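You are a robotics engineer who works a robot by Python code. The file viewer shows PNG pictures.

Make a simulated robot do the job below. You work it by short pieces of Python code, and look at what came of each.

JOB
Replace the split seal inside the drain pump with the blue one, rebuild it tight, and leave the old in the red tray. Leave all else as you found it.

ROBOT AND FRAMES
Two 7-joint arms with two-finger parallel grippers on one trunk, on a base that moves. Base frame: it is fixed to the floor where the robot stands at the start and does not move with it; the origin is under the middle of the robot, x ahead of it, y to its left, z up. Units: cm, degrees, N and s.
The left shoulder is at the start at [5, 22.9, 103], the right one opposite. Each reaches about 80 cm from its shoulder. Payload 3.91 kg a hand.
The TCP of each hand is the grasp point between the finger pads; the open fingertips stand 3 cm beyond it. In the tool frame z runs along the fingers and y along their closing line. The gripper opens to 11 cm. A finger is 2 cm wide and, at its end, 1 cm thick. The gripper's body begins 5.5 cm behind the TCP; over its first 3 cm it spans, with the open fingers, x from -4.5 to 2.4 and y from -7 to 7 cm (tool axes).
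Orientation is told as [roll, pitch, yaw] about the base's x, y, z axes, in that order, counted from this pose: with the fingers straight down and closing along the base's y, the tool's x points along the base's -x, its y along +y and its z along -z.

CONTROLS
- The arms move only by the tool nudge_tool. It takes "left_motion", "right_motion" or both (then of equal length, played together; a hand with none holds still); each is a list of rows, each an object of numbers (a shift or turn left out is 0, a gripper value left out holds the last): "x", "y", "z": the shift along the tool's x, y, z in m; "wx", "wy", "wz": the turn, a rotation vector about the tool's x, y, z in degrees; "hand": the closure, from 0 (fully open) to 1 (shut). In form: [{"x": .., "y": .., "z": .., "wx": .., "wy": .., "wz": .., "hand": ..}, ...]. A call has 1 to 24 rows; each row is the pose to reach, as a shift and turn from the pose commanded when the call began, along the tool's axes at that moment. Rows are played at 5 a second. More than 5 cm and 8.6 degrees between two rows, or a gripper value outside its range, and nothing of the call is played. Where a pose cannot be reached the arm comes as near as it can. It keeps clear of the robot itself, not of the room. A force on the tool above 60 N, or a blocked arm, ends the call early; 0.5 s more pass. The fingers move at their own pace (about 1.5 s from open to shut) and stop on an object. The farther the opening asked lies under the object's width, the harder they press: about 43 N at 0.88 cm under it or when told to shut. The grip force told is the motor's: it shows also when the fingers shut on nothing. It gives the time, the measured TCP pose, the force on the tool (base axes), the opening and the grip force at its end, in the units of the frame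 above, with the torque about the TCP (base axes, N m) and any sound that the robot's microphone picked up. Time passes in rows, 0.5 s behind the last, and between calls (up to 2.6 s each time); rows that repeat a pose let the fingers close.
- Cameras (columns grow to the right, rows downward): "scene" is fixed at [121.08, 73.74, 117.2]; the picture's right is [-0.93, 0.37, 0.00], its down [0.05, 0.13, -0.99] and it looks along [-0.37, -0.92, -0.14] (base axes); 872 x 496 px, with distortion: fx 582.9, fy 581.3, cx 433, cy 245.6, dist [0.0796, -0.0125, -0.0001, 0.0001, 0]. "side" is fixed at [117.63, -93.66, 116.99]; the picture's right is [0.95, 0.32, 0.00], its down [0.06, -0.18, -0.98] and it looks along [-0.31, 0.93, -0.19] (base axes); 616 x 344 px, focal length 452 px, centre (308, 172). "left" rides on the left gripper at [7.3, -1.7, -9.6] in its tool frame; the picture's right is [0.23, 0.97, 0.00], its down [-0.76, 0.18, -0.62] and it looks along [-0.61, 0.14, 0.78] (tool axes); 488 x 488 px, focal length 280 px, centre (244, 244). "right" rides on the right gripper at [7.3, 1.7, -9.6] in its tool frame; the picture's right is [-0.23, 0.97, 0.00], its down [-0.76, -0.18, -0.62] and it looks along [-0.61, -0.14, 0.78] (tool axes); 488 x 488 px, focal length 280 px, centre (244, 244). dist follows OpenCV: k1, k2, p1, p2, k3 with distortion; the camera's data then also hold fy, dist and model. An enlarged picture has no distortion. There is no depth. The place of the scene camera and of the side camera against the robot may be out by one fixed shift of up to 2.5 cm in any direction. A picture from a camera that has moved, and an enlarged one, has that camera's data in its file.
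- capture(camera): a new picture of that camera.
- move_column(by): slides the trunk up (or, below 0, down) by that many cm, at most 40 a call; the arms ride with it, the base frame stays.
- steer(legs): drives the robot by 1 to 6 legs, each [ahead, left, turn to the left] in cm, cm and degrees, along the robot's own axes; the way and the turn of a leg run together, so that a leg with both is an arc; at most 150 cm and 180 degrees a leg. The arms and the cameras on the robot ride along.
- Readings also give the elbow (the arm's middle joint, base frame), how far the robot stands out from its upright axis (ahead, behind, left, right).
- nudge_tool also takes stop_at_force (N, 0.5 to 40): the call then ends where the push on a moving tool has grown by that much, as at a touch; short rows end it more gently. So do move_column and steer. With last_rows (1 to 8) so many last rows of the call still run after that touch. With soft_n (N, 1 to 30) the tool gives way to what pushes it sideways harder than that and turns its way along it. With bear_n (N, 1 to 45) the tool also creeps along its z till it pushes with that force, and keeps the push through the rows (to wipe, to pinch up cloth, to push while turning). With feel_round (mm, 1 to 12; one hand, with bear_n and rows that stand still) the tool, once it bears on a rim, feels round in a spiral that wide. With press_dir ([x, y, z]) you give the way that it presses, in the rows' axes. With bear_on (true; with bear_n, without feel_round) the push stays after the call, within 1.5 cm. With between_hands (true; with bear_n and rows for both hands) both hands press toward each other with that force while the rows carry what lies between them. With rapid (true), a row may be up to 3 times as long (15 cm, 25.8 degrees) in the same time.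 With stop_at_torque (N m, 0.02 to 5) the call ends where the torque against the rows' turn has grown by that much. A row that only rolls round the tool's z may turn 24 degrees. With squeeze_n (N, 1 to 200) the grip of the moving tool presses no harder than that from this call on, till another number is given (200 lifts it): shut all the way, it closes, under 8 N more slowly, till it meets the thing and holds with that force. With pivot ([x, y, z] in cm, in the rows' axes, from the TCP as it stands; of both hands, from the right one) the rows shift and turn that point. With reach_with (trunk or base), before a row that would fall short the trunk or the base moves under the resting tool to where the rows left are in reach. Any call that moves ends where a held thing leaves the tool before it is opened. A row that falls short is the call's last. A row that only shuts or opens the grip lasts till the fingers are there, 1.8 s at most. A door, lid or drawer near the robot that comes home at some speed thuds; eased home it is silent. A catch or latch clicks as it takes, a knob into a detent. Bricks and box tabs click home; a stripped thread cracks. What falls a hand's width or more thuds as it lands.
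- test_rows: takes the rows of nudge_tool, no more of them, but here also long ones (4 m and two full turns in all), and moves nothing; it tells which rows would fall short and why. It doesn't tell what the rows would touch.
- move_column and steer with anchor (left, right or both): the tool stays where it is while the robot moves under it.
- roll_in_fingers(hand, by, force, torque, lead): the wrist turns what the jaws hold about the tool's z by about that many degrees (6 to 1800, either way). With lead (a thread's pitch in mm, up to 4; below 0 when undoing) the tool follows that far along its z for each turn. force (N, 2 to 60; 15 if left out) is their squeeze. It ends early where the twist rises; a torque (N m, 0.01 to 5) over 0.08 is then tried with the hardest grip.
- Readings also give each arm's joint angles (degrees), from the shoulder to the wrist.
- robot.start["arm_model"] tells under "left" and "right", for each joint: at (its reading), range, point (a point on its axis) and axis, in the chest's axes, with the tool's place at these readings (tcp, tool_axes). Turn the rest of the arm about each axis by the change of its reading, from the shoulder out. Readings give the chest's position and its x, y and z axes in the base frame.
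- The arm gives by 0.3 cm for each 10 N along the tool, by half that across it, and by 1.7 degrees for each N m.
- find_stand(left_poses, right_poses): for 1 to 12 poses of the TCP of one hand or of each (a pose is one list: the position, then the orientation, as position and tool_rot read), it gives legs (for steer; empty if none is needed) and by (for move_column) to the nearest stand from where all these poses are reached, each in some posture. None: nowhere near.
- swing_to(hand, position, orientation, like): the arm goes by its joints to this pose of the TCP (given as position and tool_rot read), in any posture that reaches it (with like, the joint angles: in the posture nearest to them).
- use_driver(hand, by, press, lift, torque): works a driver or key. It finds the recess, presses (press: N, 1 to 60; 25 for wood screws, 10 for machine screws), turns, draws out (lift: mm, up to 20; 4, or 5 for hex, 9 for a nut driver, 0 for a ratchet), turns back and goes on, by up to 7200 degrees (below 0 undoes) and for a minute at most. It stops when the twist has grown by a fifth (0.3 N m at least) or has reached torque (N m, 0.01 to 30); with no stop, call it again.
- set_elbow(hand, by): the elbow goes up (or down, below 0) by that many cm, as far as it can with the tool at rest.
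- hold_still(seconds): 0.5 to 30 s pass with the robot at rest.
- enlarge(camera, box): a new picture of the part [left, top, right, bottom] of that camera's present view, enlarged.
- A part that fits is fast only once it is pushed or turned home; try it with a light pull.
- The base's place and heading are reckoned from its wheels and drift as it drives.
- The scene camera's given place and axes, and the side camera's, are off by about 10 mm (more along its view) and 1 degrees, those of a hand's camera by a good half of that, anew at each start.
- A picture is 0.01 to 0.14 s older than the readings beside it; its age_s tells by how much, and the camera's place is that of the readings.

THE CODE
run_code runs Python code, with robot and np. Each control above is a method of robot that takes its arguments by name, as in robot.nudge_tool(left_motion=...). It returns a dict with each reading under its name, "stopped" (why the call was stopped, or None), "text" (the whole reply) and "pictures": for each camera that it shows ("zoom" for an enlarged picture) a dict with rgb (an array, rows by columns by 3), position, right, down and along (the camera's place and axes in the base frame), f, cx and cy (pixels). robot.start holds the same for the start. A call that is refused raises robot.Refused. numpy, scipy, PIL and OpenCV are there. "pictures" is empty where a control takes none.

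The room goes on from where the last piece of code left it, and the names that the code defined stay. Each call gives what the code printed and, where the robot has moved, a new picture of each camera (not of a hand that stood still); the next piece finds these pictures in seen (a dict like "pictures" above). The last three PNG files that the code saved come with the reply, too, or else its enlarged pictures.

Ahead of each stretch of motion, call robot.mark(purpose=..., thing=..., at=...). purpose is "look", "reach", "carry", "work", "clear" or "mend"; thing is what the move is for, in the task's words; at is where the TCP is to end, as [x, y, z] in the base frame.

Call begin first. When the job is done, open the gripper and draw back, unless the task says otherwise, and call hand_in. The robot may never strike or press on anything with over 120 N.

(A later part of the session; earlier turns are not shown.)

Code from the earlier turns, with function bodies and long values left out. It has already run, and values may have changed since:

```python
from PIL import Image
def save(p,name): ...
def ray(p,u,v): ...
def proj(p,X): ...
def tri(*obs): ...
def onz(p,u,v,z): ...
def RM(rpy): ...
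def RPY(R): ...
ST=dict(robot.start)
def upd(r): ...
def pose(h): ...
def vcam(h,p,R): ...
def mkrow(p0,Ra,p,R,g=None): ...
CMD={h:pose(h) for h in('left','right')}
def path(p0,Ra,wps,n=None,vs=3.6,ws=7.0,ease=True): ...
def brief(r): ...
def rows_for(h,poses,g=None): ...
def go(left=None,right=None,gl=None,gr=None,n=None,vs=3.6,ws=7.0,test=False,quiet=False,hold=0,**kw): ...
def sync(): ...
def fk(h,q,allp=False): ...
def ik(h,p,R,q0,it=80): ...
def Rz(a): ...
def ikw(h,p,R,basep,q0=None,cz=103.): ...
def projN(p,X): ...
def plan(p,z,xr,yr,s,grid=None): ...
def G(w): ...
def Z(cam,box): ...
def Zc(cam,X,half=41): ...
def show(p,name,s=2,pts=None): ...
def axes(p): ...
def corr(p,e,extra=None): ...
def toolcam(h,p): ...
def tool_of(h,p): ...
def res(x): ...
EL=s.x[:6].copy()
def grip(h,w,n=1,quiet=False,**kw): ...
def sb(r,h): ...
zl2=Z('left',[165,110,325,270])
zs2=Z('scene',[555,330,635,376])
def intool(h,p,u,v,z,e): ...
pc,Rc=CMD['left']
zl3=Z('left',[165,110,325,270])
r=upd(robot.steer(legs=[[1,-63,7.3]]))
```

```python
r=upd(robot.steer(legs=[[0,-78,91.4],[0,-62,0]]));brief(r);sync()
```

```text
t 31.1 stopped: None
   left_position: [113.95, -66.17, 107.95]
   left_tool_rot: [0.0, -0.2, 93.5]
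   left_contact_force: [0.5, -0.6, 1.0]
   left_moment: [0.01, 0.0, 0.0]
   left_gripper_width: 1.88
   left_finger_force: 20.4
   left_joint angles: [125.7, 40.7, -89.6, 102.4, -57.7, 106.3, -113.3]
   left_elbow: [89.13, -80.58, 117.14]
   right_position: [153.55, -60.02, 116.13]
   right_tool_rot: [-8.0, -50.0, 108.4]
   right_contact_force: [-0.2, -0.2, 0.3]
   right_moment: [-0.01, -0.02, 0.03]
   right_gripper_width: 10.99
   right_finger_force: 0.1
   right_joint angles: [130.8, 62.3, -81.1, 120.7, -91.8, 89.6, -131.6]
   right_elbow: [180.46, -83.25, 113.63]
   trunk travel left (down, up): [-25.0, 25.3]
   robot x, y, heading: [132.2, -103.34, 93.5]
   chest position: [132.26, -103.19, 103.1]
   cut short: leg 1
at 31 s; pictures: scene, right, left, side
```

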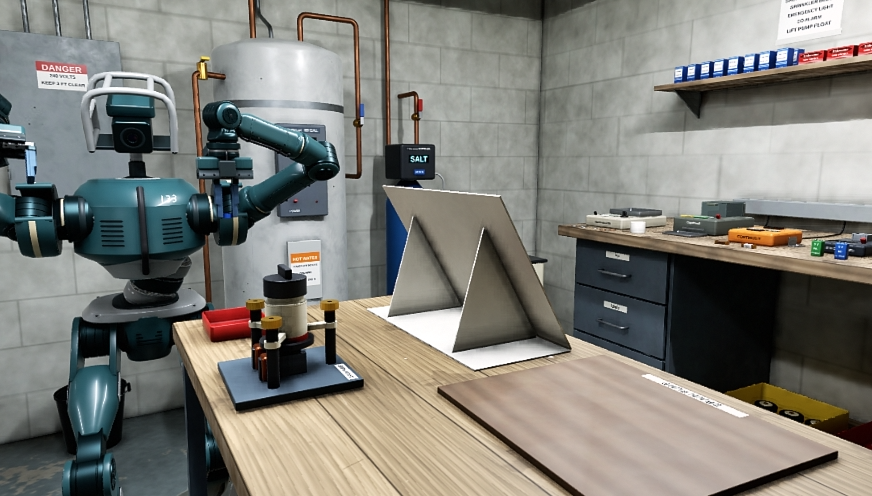

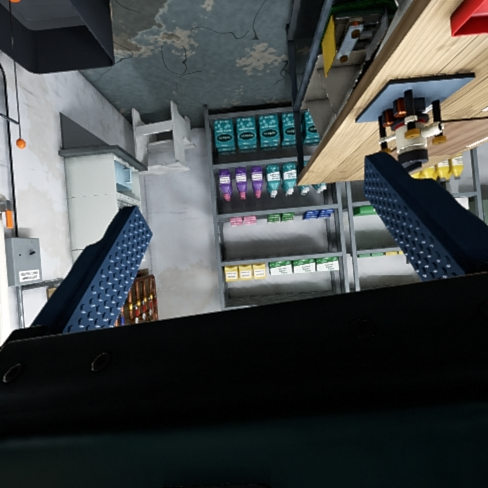

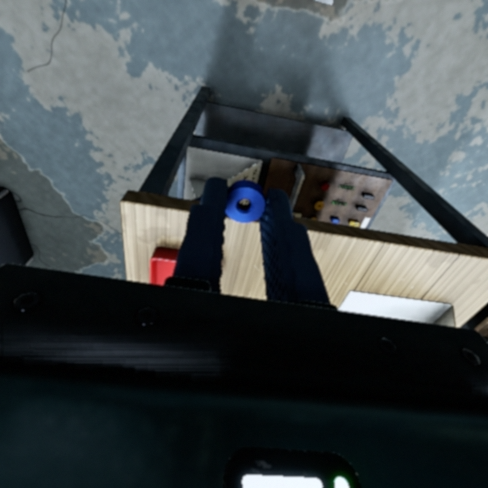

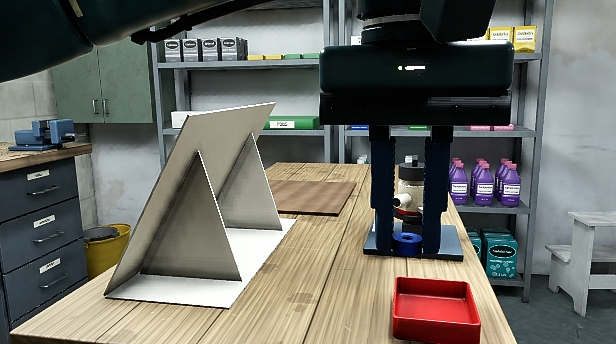

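```python
print(r['text'][-400:]); print([k for k in r.keys()])
R3,L3=seen['right'],seen['left']
ims=[plan(p,0,(80,300),(-120,180),2.5,20) for p in(R3,L3)]
Image.fromarray(np.hstack(ims)).save('floor.png')
a=Z('right',[0,0,200,200]);show(a,'a.png',1.5)
b=Z('left',[0,130,160,290]);show(b,'b.png',1.5)
zp=Z('right',[350,60,480,190])
for u,v in[(121,200),(488,247)]:print(onz(L3,u,v,86.2))
for u,v in[(205,90),(345,120)]:print(onz(L3,u,v,0))
```

```text
9
right_finger_force: 0.1
right_joint angles: [130.8, 62.3, -81.1, 120.7, -91.8, 89.6, -131.6]
right_elbow: [180.46, -83.25, 113.63]
trunk travel left (down, up): [-25.0, 25.3]
robot x, y, heading: [132.2, -103.34, 93.5]
stands out: [45.8, 29.5, 47.6, 55.8]
chest position: [132.26, -103.19, 103.1]
chest axes: [[-0.0577, 0.9983, 0.0], [-0.9983, -0.0577, 0.0005], [0.0005, 0.0, 1.0]]
cut short: leg 1
['stopped', 'text', 'clock', 'left_position', 'left_tool_rot', 'left_contact_force', 'left_moment', 'left_gripper_width', 'left_finger_force', 'left_joint angles', 'left_elbow', 'right_position', 'right_tool_rot', 'right_contact_force', 'right_moment', 'right_gripper_width', 'right_finger_force', 'right_joint angles', 'right_elbow', 'trunk travel left (down, up)', 'robot x, y, heading', 'stands out', 'chest position', 'chest axes', 'cut short', 'pictures']
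[126.   -51.72  86.2 ]
[ 74.98 -59.    86.2 ]
[124.35 -49.59   0.  ]
[ 68.92 -55.16   0.  ]
at 31 s; pictures: floor.png, a.png, b.png
```

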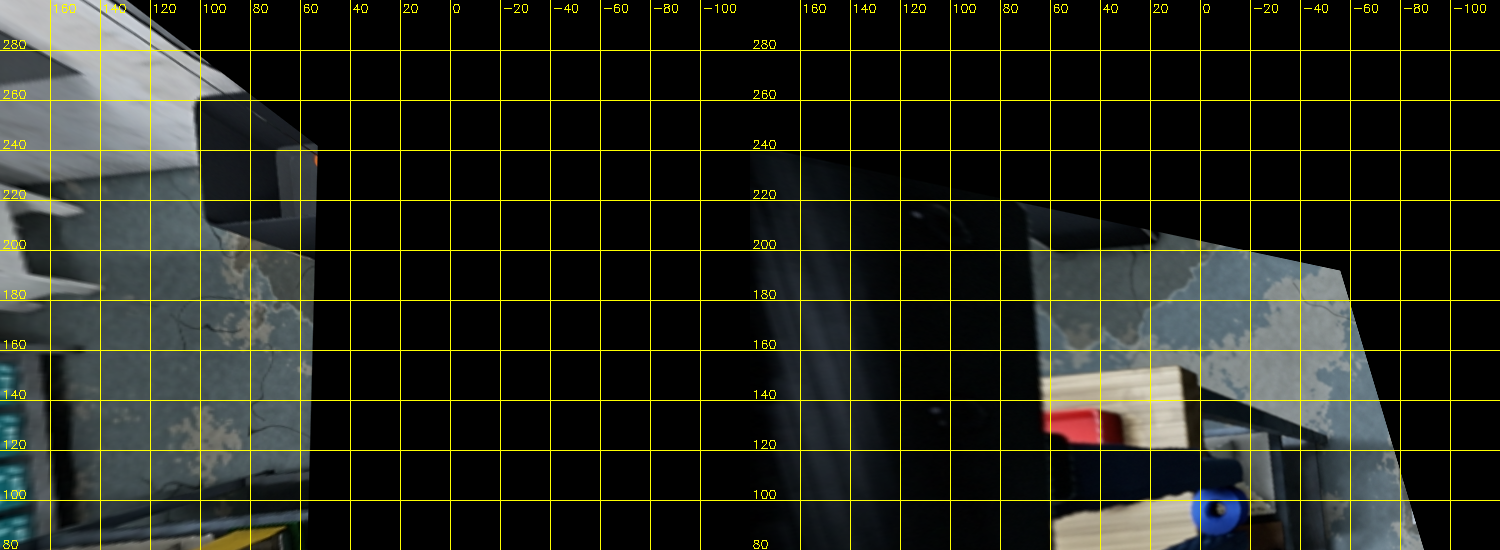

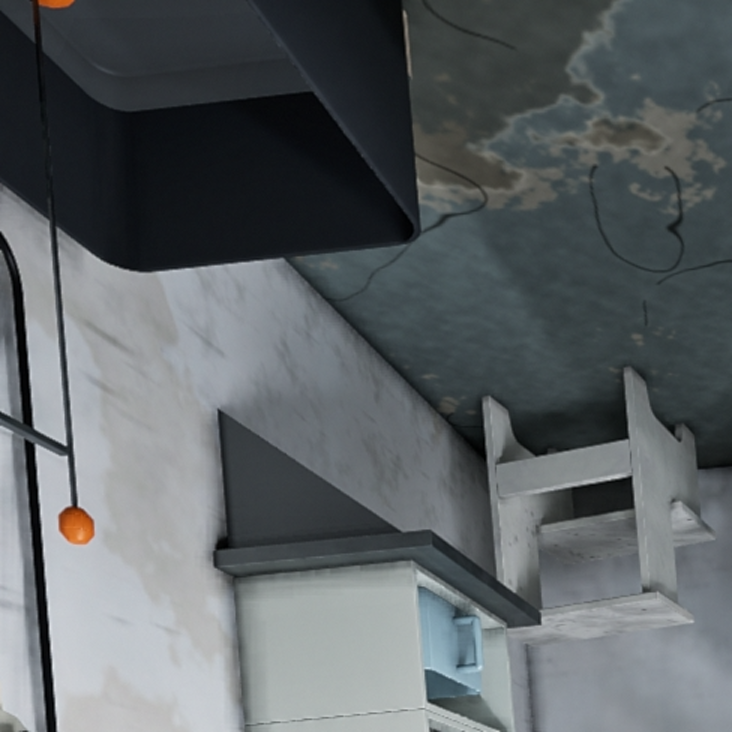

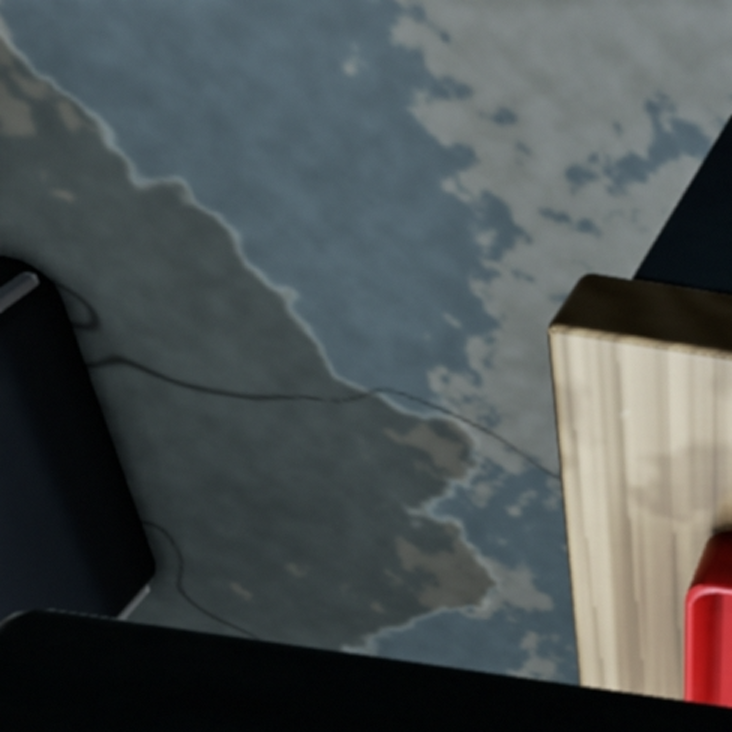

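```python
show(zp,'a.png',2)
for cz in(103,110):
  print('chest',cz)
  q=[117,48,-77,100,-70,105,-110]
  for nm,p_,yw in[('A',(59.5,-2,99.6),-180),('A hi',(59.5,-2,106),-180),('B',(50,3.5,99.6),-60),('C',(50,-7.5,99.6),-120),('hous hi',(53,-2,110),-120),('lay',(50,-22,89.3),-120),('lay2',(58,-30,89.3),-180),('lay3',(46,-32,89.3),-60),('tray',(48,26,93),-60),('tray',(48,26,93),-120)]:
    print(nm,ikw('right',p_,RM((0,0,yw)),(0,0,0),q,cz))
  for nm,p_,yw in[('park',(26,36,106),0),('park2',(30,42,106),30),('pump',(53,-2,96),0),('pump',(53,-2,96),60)]:
    print(nm,ikw('left',p_,RM((0,0,yw)),(0,0,0),None,cz))
```

```text
chest 103
A (array([108.  ,  -8.12, -98.98,  24.95, -72.01, 101.32,  33.47]), np.float64(0.0), np.float64(0.0), array([ 34.01, -16.57, 112.1 ]))
A hi (array([113.27, -13.76, -98.4 ,  12.  , -71.15, 108.18,  27.22]), np.float64(1.07), np.float64(1.0), array([ 31.67, -11.13, 113.71]))
B (array([109.89,   1.24, -91.34,  61.55, -71.96,  98.57, -58.55]), np.float64(0.0), np.float64(0.0), array([ 34.19, -21.57, 113.52]))
C (array([112.55,  20.01, -95.3 ,  77.57, -69.83,  96.99,  -2.17]), np.float64(0.0), np.float64(0.0), array([ 32.6 , -31.63, 114.26]))
hous hi (array([119.91,  -0.58, -93.92,  41.52, -66.34, 109.3 , -14.85]), np.float64(0.0), np.float64(0.0), array([ 31.92, -20.59, 118.33]))
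lay (array([101.72,  43.65, -97.09,  91.81, -81.51,  90.78, -12.29]), np.float64(0.0), np.float64(0.0), array([ 28.35, -42.85, 107.6 ]))
lay2 (array([ 99.83,  39.04, -97.8 ,  64.45, -82.44,  91.87,  25.02]), np.float64(0.0), np.float64(0.0), array([ 30.  , -40.88, 107.06]))
lay3 (array([ 99.8 ,  61.29, -93.15,  99.86, -84.42,  94.55, -81.32]), np.float64(0.0), np.float64(0.0), array([ 21.42, -49.12, 105.73]))
tray (array([ 99.99, -23.  , -86.27,  40.79, -84.83,  85.26, -48.24]), np.float64(5.72), np.float64(13.7), array([ 31.97,  -8.95, 109.52]))
tray (array([105.11, -23.  , -97.24,  43.84, -71.6 ,  79.62,   9.99]), np.float64(5.05), np.float64(12.1), array([ 32.24,  -8.95, 108.26]))
park (array([ 170.  ,   78.54, -129.05,  122.04,  -55.74,  115.  , -133.58]), np.float64(1.87), np.float64(1.0), array([  7.57,  52.97, 110.34]))
park2 (array([ 170.  ,   77.68, -136.73,  108.68,  -65.54,  115.  , -119.78]), np.float64(2.34), np.float64(1.0), array([  7.81,  52.89, 110.58]))
pump (array([ 108.19,    1.28,  -97.85,   57.55,  -70.73,   93.66, -124.36]), np.float64(0.0), np.float64(0.0), array([ 34.57,  21.61, 112.43]))
pump (array([ 111.8 ,    0.56, -104.75,   57.55,  -64.01,   90.16,  -65.82]), np.float64(0.0), np.float64(0.0), array([ 33.99,  21.27, 114.05]))
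chest 110
A (array([102.1 ,  -2.4 , -99.21,  37.82, -74.97,  93.67,  39.73]), np.float64(0.0), np.float64(0.0), array([ 35.27, -19.63, 116.16]))
A hi (array([107.56,  -7.3 , -98.97,  26.74, -72.16, 100.55,  34.34]), np.float64(0.0), np.float64(0.0), array([ 34.16, -17.  , 118.9 ]))
B (array([103.25,   3.24, -93.84,  67.74, -76.6 ,  92.19, -55.68]), np.float64(0.0), np.float64(0.0), array([ 35.26, -22.66, 116.99]))
C (array([105.66,  21.87, -97.05,  83.01, -75.47,  90.7 ,   0.34]), np.float64(0.0), np.float64(0.0), array([ 33.47, -32.6 , 117.73]))
hous hi (array([114.  ,   5.48, -94.8 ,  56.19, -68.63, 101.17,  -8.18]), np.float64(0.0), np.float64(0.0), array([ 33.43, -23.87, 122.47]))
lay (array([ 94.19,  43.88, -98.94,  92.59, -87.24,  83.84, -11.67]), np.float64(0.0), np.float64(0.0), array([ 28.67, -42.96, 111.42]))
lay2 (array([ 92.57,  39.49, -98.24,  65.36, -85.43,  84.83,  25.53]), np.float64(0.0), np.float64(0.0), array([ 30.17, -41.08, 110.85]))
lay3 (array([ 92.48,  61.66, -96.25, 100.63, -89.59,  85.77, -81.09]), np.float64(0.0), np.float64(0.0), array([ 21.46, -49.23, 110.5 ]))
tray (array([ 88.09, -23.  , -82.16,  46.68, -98.21,  83.46, -49.23]), np.float64(4.44), np.float64(11.6), array([ 32.72,  -8.95, 111.32]))
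tray (array([ 93.25, -23.  , -91.01,  44.19, -87.54,  79.38,  11.52]), np.float64(4.77), np.float64(12.0), array([ 32.75,  -8.96, 109.68]))
park (array([  59.76,   91.5 ,  -24.9 ,  131.02,  -64.85,  115.  , -134.37]), np.float64(0.0), np.float64(0.0), array([  5.94,  53.91, 111.55]))
park2 (array([  50.34,   92.4 ,  -20.82,  118.  ,  -73.66,  115.  , -119.79]), np.float64(0.0), np.float64(0.0), array([  5.74,  53.9 , 111.81]))
pump (array([ 102.05,    2.67, -100.71,   62.16,  -74.62,   86.86, -122.07]), np.float64(0.0), np.float64(0.0), array([ 35.45,  22.38, 116.12]))
pump (array([ 105.59,    1.81, -107.03,   62.16,  -68.41,   83.29,  -63.26]), np.float64(0.0), np.float64(0.0), array([ 35.06,  21.97, 117.78]))
at 31 s; pictures: a.png
```

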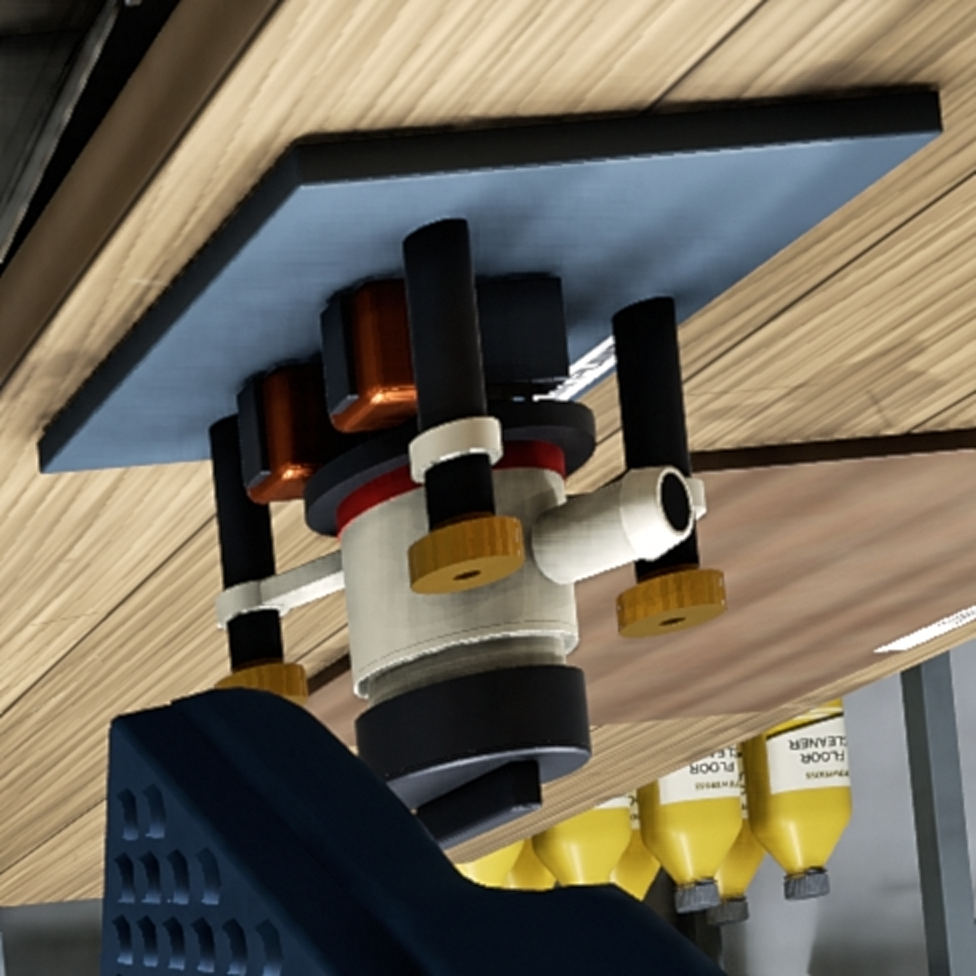

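```python
for nm,u,v,z in[('A',672/2,621/2,97.3),('B',467/2,575/2,97.3),('pl',299/2,183/2,87.7),('pl2',941/2,131/2,87.7),('pl3',40/2,472/2,87.7)]:print(nm,onz(zp,u,v,z))
for cz in(103,108,112):
  print('chest',cz)
  q=[117,48,-77,100,-70,105,-110]
  for nm,p_,yw in[('A',(57.5,-12,99.6),-180),('A hi',(57.5,-12,106),-180),('B',(48,-6.5,99.6),-60),('C',(48,-17.5,99.6),-120),('hous hi',(51,-12,110),-120),('lay',(50,-30,89.3),-120),('lay2',(56,-38,89.3),-180),('lay3',(46,-38,89.3),-60),('tray',(47,15,91),-60),('tray',(47,15,100),-60)]:
    print(nm,*ikw('right',p_,RM((0,0,yw)),(0,0,0),q,cz))
  for nm,p_,yw in[('park',(32,38,104),0),('pump',(51,-12,96),0),('pump',(51,-12,103),0),('pump',(51,-12,96),60)]:
    print(nm,*ikw('left',p_,RM((0,0,yw)),(0,0,0),None,cz))
```

```text
A [106.49 -15.45  97.3 ]
B [115.86 -20.01  97.3 ]
pl [120.53 -21.69  87.7 ]
pl2 [104.13 -22.68  87.7 ]
pl3 [119.53  -5.56  87.7 ]
chest 103
A [110.5   15.74 -98.48  55.51 -72.15  98.88  39.7 ] 0.0 0.0 [ 33.55 -29.4  113.36]
A hi [115.81  10.86 -98.12  44.57 -69.76 105.8   34.73] 0.0 0.0 [ 32.86 -26.79 116.17]
B [110.4   20.61 -90.66  82.21 -71.83  98.91 -57.07] 0.0 0.0 [ 32.86 -31.94 113.34]
C [113.3   37.15 -94.81  89.73 -71.41  99.35  -6.66] 0.0 0.0 [ 28.86 -40.03 113.1 ]
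hous hi [121.24  19.54 -93.34  63.59 -66.08 109.13 -12.72] 0.0 0.0 [ 30.6  -31.38 118.4 ]
lay [101.3   53.01 -96.49  90.28 -83.21  92.52 -22.96] 0.0 0.0 [ 24.89 -46.46 106.75]
lay2 [100.02  48.44 -97.37  65.55 -84.02  92.88  16.85] 0.0 0.0 [ 26.76 -44.77 106.59]
lay3 [ 99.48  66.79 -92.73  95.4  -85.7   95.6  -91.26] 0.0 0.0 [ 18.87 -50.6  105.23]
tray [102.18 -17.28 -94.91  49.84 -75.63  91.05 -53.24] 0.0 0.0 [ 33.39 -11.79 108.96]
tray [111.49 -20.83 -91.48  39.28 -70.06  99.63 -58.44] 0.0 0.0 [ 31.31 -10.01 113.31]
park [ 151.68   78.38 -118.1   113.41  -65.47  115.   -142.46] 0.0 0.0 [  9.61  52.91 109.57]
pump [ 107.84  -17.82  -98.12   37.99  -68.9    95.16 -124.44] 0.0 0.0 [ 32.6   11.53 111.59]
pump [ 112.48  -23.    -89.95   24.36  -73.15  104.57 -130.39] 0.18 0.5 [ 30.64   8.95 113.61]
pump [ 110.48  -18.32 -104.88   38.01  -61.43   92.76  -65.55] 0.0 0.0 [ 32.18  11.32 112.6 ]
chest 108
A [105.91  18.   -98.87  60.71 -74.95  94.07  42.08] 0.0 0.0 [ 34.02 -30.59 115.95]
A hi [111.72  14.9  -98.38  53.59 -71.49 100.31  38.83] 0.0 0.0 [ 33.41 -28.96 119.01]
B [105.69  21.99 -92.56  86.34 -75.69  94.24 -55.43] 0.0 0.0 [ 33.41 -32.65 115.89]
C [108.24  38.82 -96.07  93.77 -75.5   94.49  -5.23] 0.0 0.0 [ 29.19 -40.78 115.75]
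hous hi [116.94  23.07 -94.07  71.9  -68.18 103.74  -9.39] 0.0 0.0 [ 31.18 -33.2  121.15]
lay [ 95.96  53.42 -97.85  91.15 -86.51  86.87 -22.6 ] 0.0 0.0 [ 24.98 -46.61 109.82]
lay2 [ 94.75  48.99 -97.85  66.56 -85.44  87.33  17.26] 0.0 0.0 [ 26.78 -44.99 109.54]
lay3 [ 94.23  67.32 -94.88  96.26 -88.48  88.85 -91.13] 0.0 0.0 [ 18.77 -50.73 108.85]
tray [ 96.79 -16.78 -97.03  51.85 -79.33  87.   -52.04] 0.0 0.0 [ 33.93 -12.05 111.2 ]
tray [106.37 -18.33 -93.29  46.45 -72.92  94.6  -54.97] 0.0 0.0 [ 32.66 -11.26 116.01]
park [ 121.72   84.15  -92.82  119.08  -72.23  113.2  -141.47] 0.0 0.0 [  9.43  53.53 110.62]
pump [ 103.22  -15.96 -100.1    43.32  -71.33   90.02 -121.84] 0.0 0.0 [ 33.57  12.48 114.35]
pump [ 109.62  -19.08  -97.44   34.69  -68.07   97.45 -126.  ] 0.0 0.0 [ 32.07  10.9  117.38]
pump [ 106.05  -16.59 -106.47   43.34  -64.18   87.35  -62.93] 0.0 0.0 [ 33.18  12.21 115.52]
chest 112
A [102.    19.09 -99.19  63.3  -77.55  90.49  43.36] 0.0 0.0 [ 34.35 -31.17 117.91]
A hi [108.15  17.05 -98.68  58.51 -73.53  96.33  41.06] 0.0 0.0 [ 33.8  -30.09 121.13]
B [101.82  22.63 -94.22  88.48 -79.11  90.66 -54.47] 0.0 0.0 [ 33.78 -32.98 117.88]
C [104.01  39.65 -97.19  95.88 -79.12  90.72  -4.37] 0.0 0.0 [ 29.45 -41.15 117.85]
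hous hi [113.31  25.14 -94.83  76.97 -70.51  99.7   -7.38] 0.0 0.0 [ 31.61 -34.26 123.29]
lay [ 91.61  53.12 -98.92  90.72 -89.12  82.35 -22.52] 0.0 0.0 [ 25.18 -46.51 112.26]
lay2 [ 90.43  48.69 -98.2   66.07 -86.52  82.91  17.15] 0.0 0.0 [ 26.95 -44.87 111.88]
lay3 [ 90.04  66.99 -96.68  95.85 -90.66  83.38 -91.09] 0.0 0.0 [ 18.95 -50.65 111.78]
tray [ 92.31 -16.91 -98.72  51.85 -82.42  84.   -51.8 ] 0.0 0.0 [ 34.07 -11.99 112.87]
tray [102.18 -17.28 -94.91  49.84 -75.63  91.05 -53.24] 0.0 0.0 [ 33.39 -11.79 117.96]
park [ 117.76   87.11  -95.75  122.55  -76.58  107.63 -142.53] 0.0 0.0 [  8.24  53.76 113.48]
pump [  99.35  -15.39 -101.85   45.37  -73.5    86.32 -120.71] 0.0 0.0 [ 34.04  12.79 116.37]
pump [ 106.02  -16.89  -98.87   40.56  -69.82   93.02 -123.21] 0.0 0.0 [ 33.04  12.   119.73]
pump [ 102.15  -16.09 -107.89   45.38  -66.66   83.61  -61.69] 0.0 0.0 [ 33.73  12.48 117.56]
at 31 s; pictures: none, as the robot has not moved
```

```python
def leg_to(x,y,hd):
    x0,y0,h0=ST['robot x, y, heading'];th=(hd-h0+180)%360-180
    d=Rz(-h0-th/2)[:2,:2]@np.array([x-x0,y-y0]);t=np.radians(th)
    k=1 if abs(t)<1e-6 else 2*np.sin(t/2)/t
    return [round(float(d[0]/k),1),round(float(d[1]/k),1),round(float(th),1)]
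lg=leg_to(170.5,-46,185);print(lg)
r=upd(robot.steer(legs=[lg]));print(r['robot x, y, heading'],r['stopped'],r.get('cut short'));sync()
L4=robot.capture(camera='left')['pictures']['left'];R4=robot.capture(camera='right')['pictures']['right']
print([onz(L4,u,v,86.2) for u,v in[(100,200),(400,230)]])
```

```text
[9.4, -76.3, 91.5]
[170.62, -46.32, -176.5] None leg 1
[array([118.3, -50.6,  86.2]), array([125.28, -90.22,  86.2 ])]
at 38 s; pictures: scene, right, left, side
```

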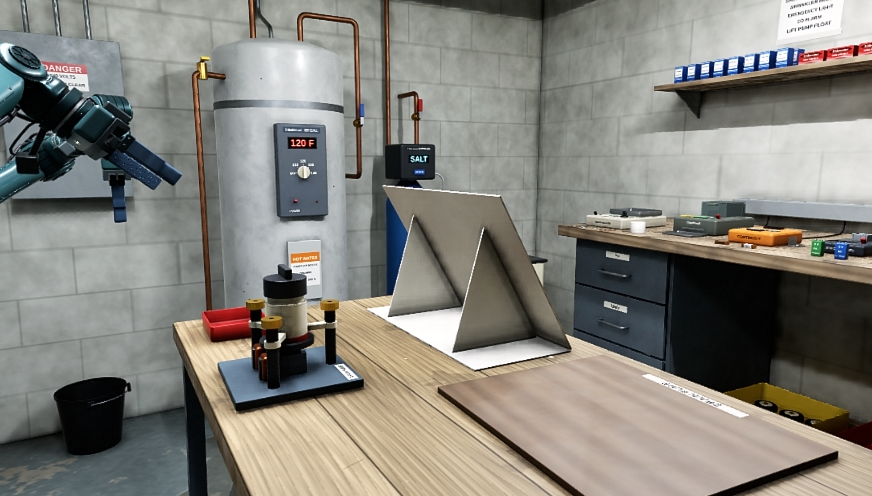

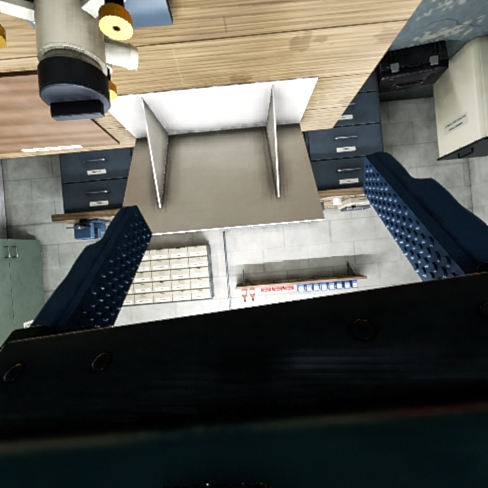

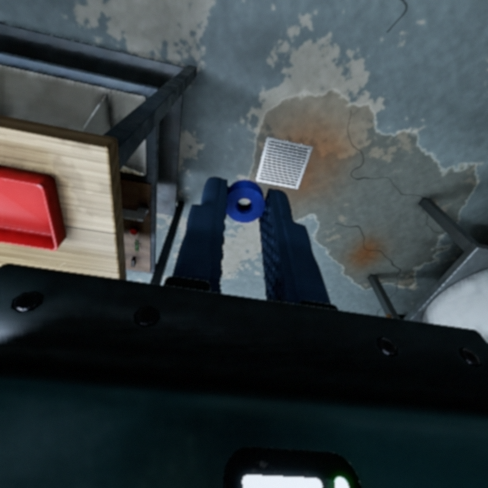

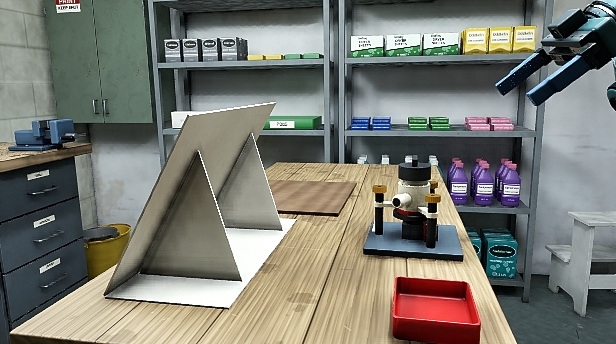

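```python
cL=corr(L4,EL)
e1,e2,e3=onz(cL,118,146,86.1),onz(cL,0,124,86.1),onz(cL,126,279,86.1);print(e1,e2,e3,np.degrees(np.arctan2(*(e2-e1)[1::-1])),np.degrees(np.arctan2(*(e3-e1)[1::-1])))
print('tray',onz(cL,42,178,89.3),onz(cL,57,248,89.3))
print('B',onz(R4,116,26,97.3),'A',onz(R4,108,94,97.3),'plate',onz(R4,172,23,87.5))
print('sign',[onz(R4,u,v,z) for u,v,z in[(318,77,86.4),(324,219,112.7),(152,235,112.7)]])
print(tri((R4,116,26),(zp,467/2,575/2)))
```

```text
[126.05 -52.8   86.1 ] [125.03 -40.72  86.1 ] [104.34 -54.19  86.1 ] 94.80342892990029 -176.34372328651185
tray [121.66 -45.98  89.3 ] [111.54 -46.33  89.3 ]
B [116.12 -16.91  97.3 ] A [106.47 -12.37  97.3 ] plate [104.44 -20.1   87.5 ]
sign [array([ 90.11, -43.9 ,  86.4 ]), array([ 93.91, -41.16, 112.7 ]), array([ 89.63, -11.87, 112.7 ])]
(array([113.44, -16.26,  95.64]), [0.43, 0.43])
at 38 s; pictures: none, as the robot has not moved
```

```python
lg=leg_to(162.8,-19.0,185);print(lg)
r=upd(robot.steer(legs=[lg]));print(r['robot x, y, heading'],r['stopped'],r.get('cut short'))
R5=robot.capture(camera='right')['pictures']['right']
robot.mark(purpose='reach',thing='thumb nuts of the drain pump',at=[114.5,-16.5,108])
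r=upd(robot.move_column(by=7));brief(r);sync()
```

```text
[5.8, -27.8, 1.5]
[163.16, -19.38, -175.3] None None
t 42.8 stopped: None
   left_position: [126.43, -38.54, 114.95]
   left_tool_rot: [-0.1, -0.2, -175.0]
   left_contact_force: [0.0, 0.0, 0.6]
   left_moment: [0.0, 0.01, -0.01]
   left_gripper_width: 1.88
   left_finger_force: 20.6
   left_joint angles: [125.9, 40.7, -89.8, 102.1, -57.6, 106.3, -113.5]
   left_elbow: [141.56, -62.78, 124.42]
   right_position: [119.28, 0.96, 122.9]
   right_tool_rot: [-8.1, -49.9, -160.1]
   right_contact_force: [0.2, -0.3, -0.2]
   right_moment: [0.03, 0.05, 0.01]
   right_gripper_width: 10.99
   right_finger_force: 0.1
   right_joint angles: [130.8, 62.2, -81.1, 120.6, -91.7, 89.6, -131.7]
   right_elbow: [142.02, 28.38, 120.78]
   trunk travel left (down, up): [-32.0, 18.3]
   robot x, y, heading: [163.15, -19.35, -175.3]
   chest position: [163.04, -19.22, 109.89]
at 43 s; pictures: scene, right, left, side
```

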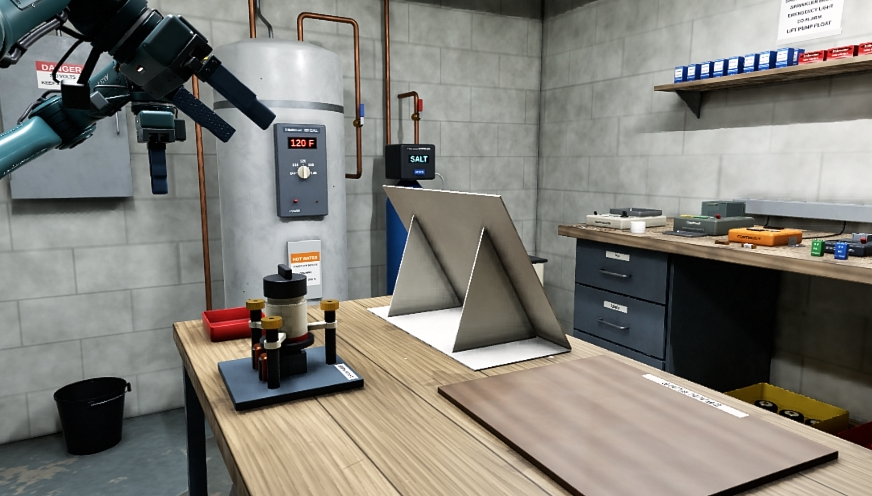

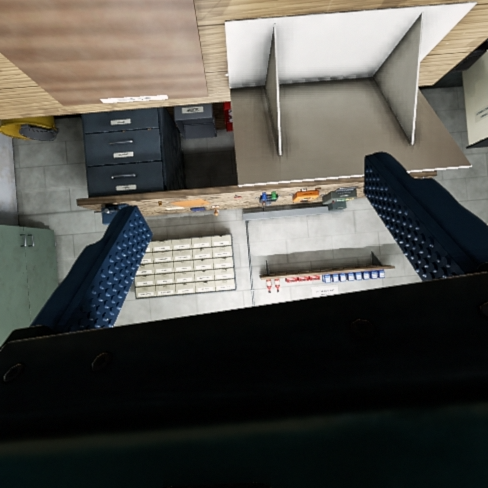

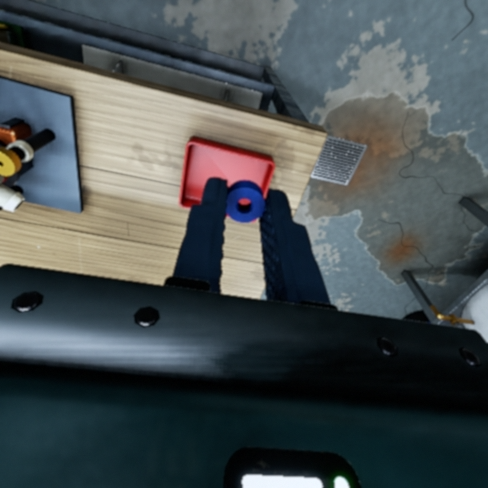

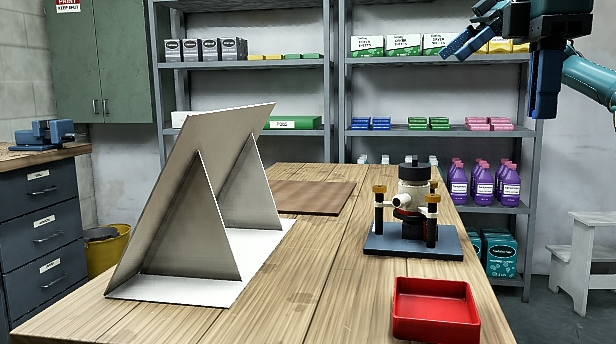

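```python
L5=seen['left'];cL=corr(L5,EL)
zl5=Z('left',[0,70,150,220]);show(zl5,'a.png',2)
a_,b_=onz(cL,72,97,87.4),onz(cL,81,210,87.4);print(a_,b_,np.linalg.norm(a_-b_),np.degrees(np.arctan2(*(a_-b_)[1::-1])))
print('B',onz(cL,3,163,97.2))
print('tray',[onz(cL,u,v,89.2) for u,v in[(190,137),(275,158),(179,205)]])
print('edge',onz(cL,0,50,86.1),onz(cL,326,135,86.1))
go(right=[((114.3,-16.0,108),RM((0,0,125)))],test=True)
```

```text
[120.38 -19.15  87.4 ] [104.06 -19.5   87.4 ] 16.321141768793314 1.2026846284289967
B [115.29 -16.71  97.2 ]
tray [array([120.62, -33.55,  89.2 ]), array([121.28, -44.55,  89.2 ]), array([110.59, -33.84,  89.2 ])]
edge [122.59 -11.16  86.1 ] [125.24 -50.64  86.1 ]
every row is in reach
at 43 s; pictures: scene, side, a.png
```

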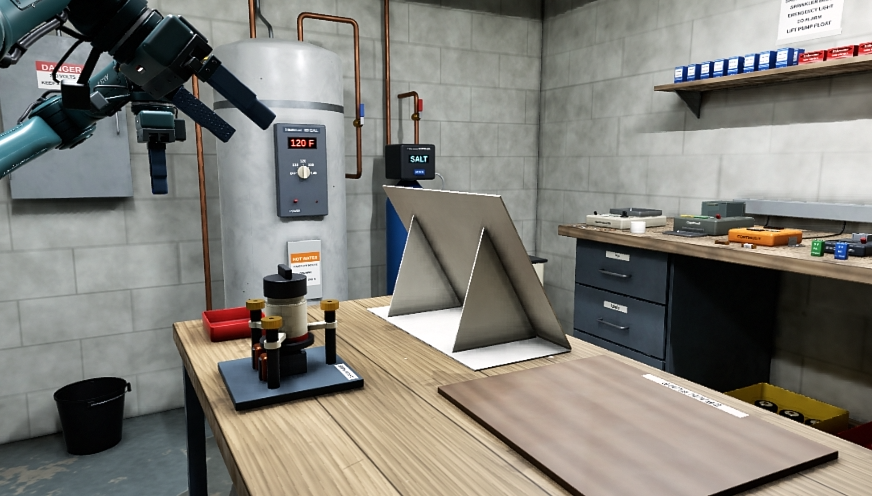

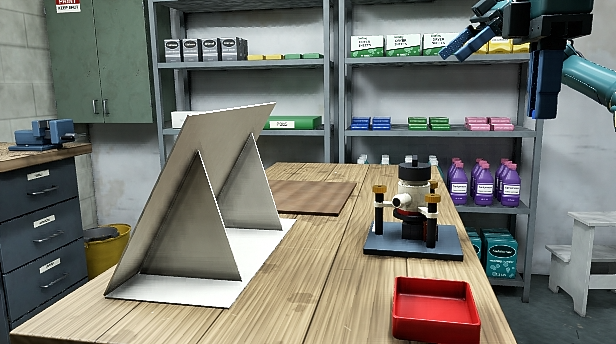

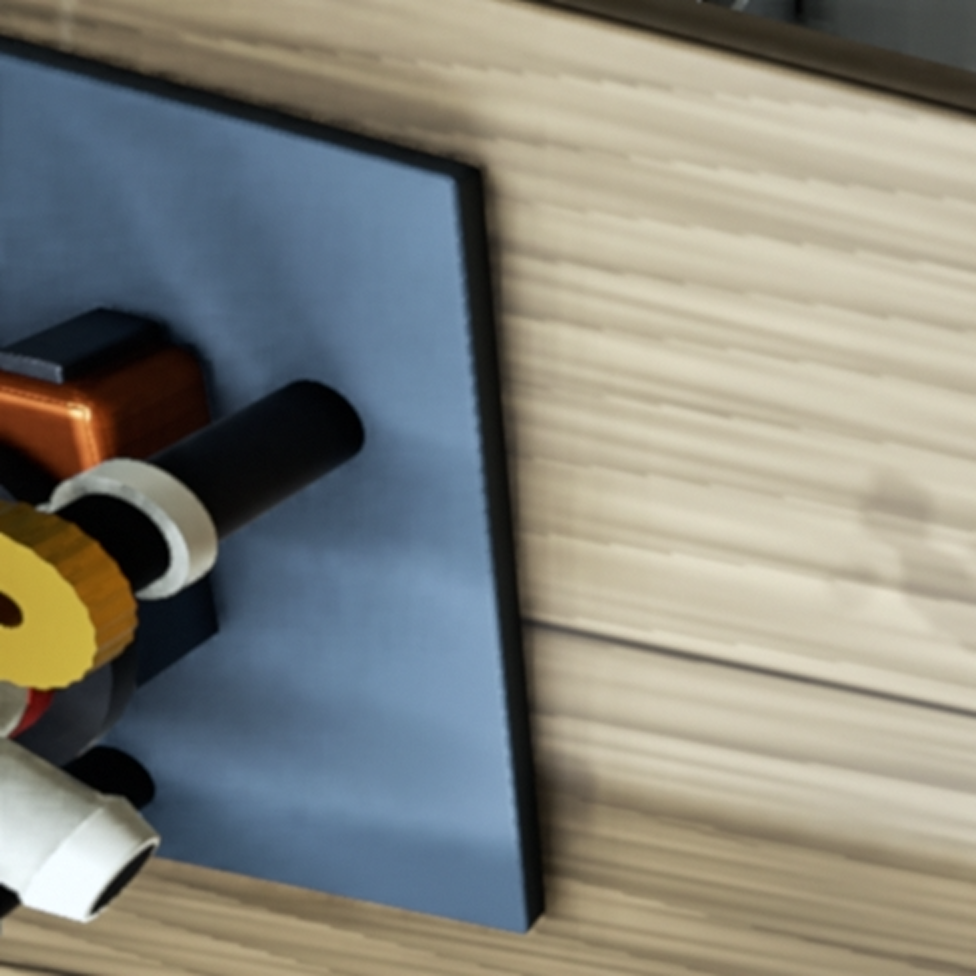

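```python
zr_a=Z('right',[100,180,181,261]);zr_b=Z('right',[330,130,411,211])
robot.mark(purpose='reach',thing='first thumb nut',at=[115,-16.3,99.5])
r=go(right=[((115,-16.3,108),RM((0,0,122)))],gr=G(5),quiet=True);sb(r,'right');print(r['right_joint angles'])
R6=robot.capture(camera='right')['pictures']['right']
zr6=Z('right',[130,60,370,300]);show(zr6,'a.png',2)
Image.fromarray(np.hstack([zr_a['rgb'],zr_b['rgb']]).astype(np.uint8)).save('b.png')
```

```text
t 46.3 right | position: [114.82, -16.21, 108.04] tool_rot: [0.2, 0.0, 121.9] contact_force: [0.4, 0.3, 0.2] moment: [-0.03, -0.03, 0.0] gripper_width: 5.05 finger_force: 0.1 | stopped: None | 
[112.9, 21.2, -91.6, 82.1, -69.7, 99.3, -54.9]
at 46 s; pictures: scene, right, side, a.png, b.png
```

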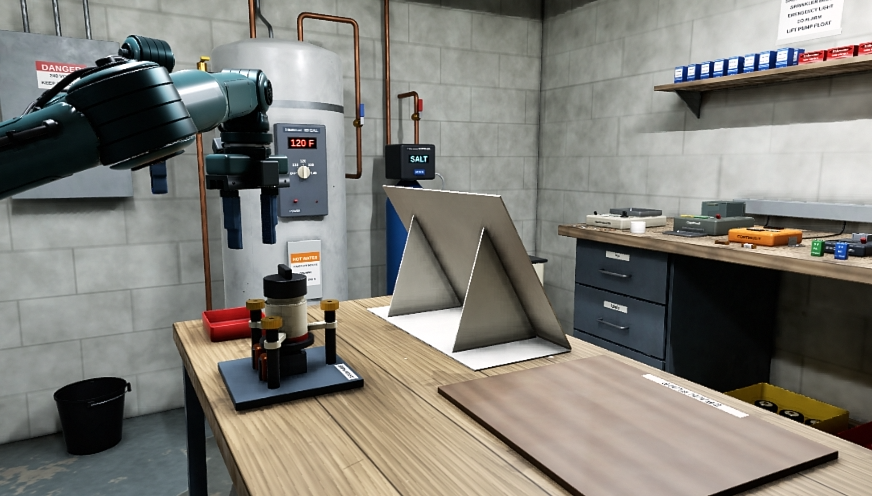

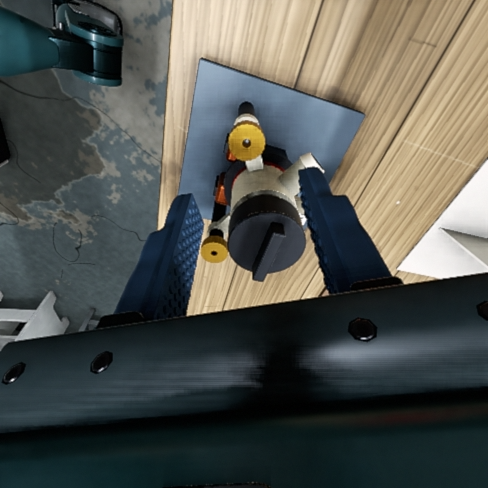

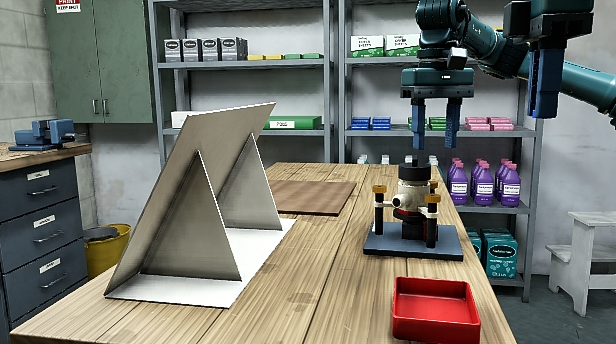

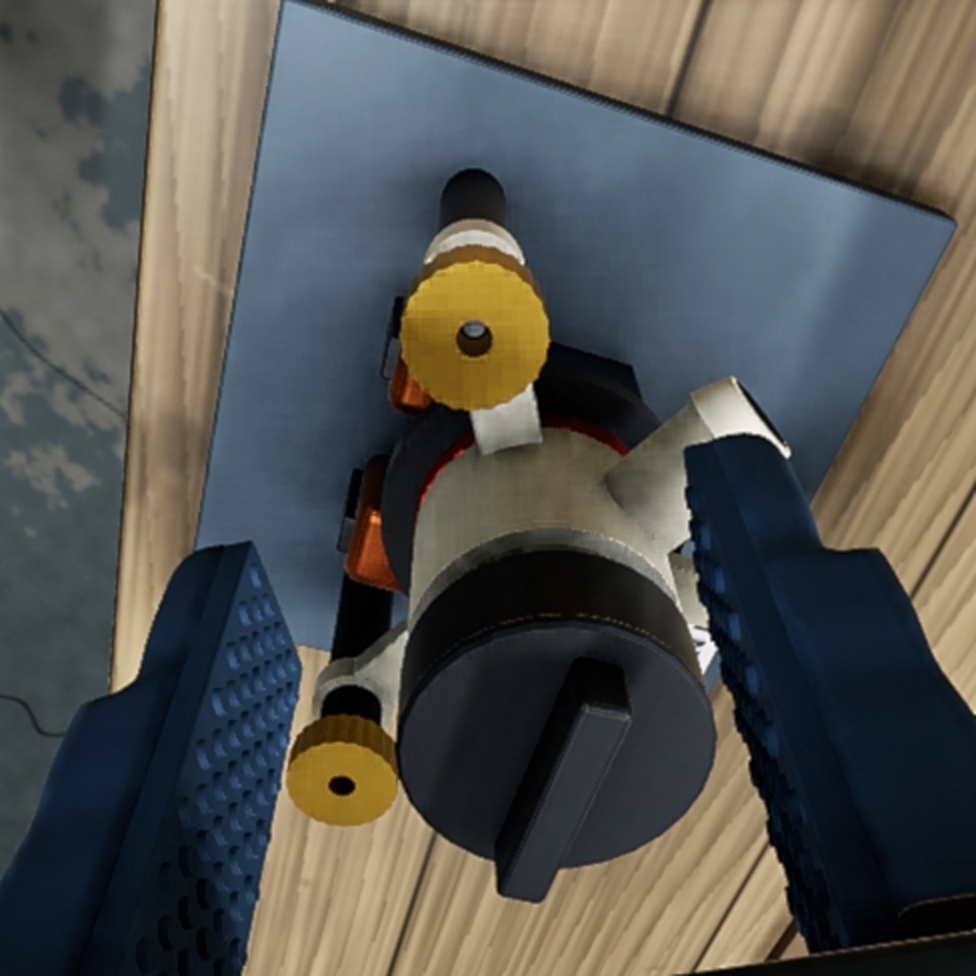

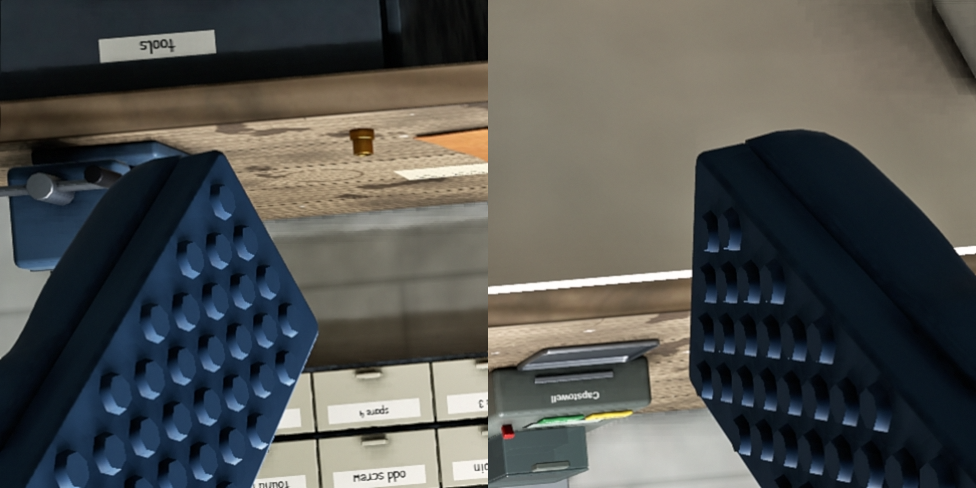

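```python
zs6=Z('scene',[180,215,350,312]);show(zs6,'a.png',1.5)
zd6=Z('side',[355,125,495,203]);show(zd6,'b.png',2)
print(tool_of('right',R6)[0],RPY(tool_of('right',R6)[1]))
```

```text
[114.65 -16.25 108.22] [  0.14  -0.06 121.96]
at 46 s; pictures: a.png, b.png
```

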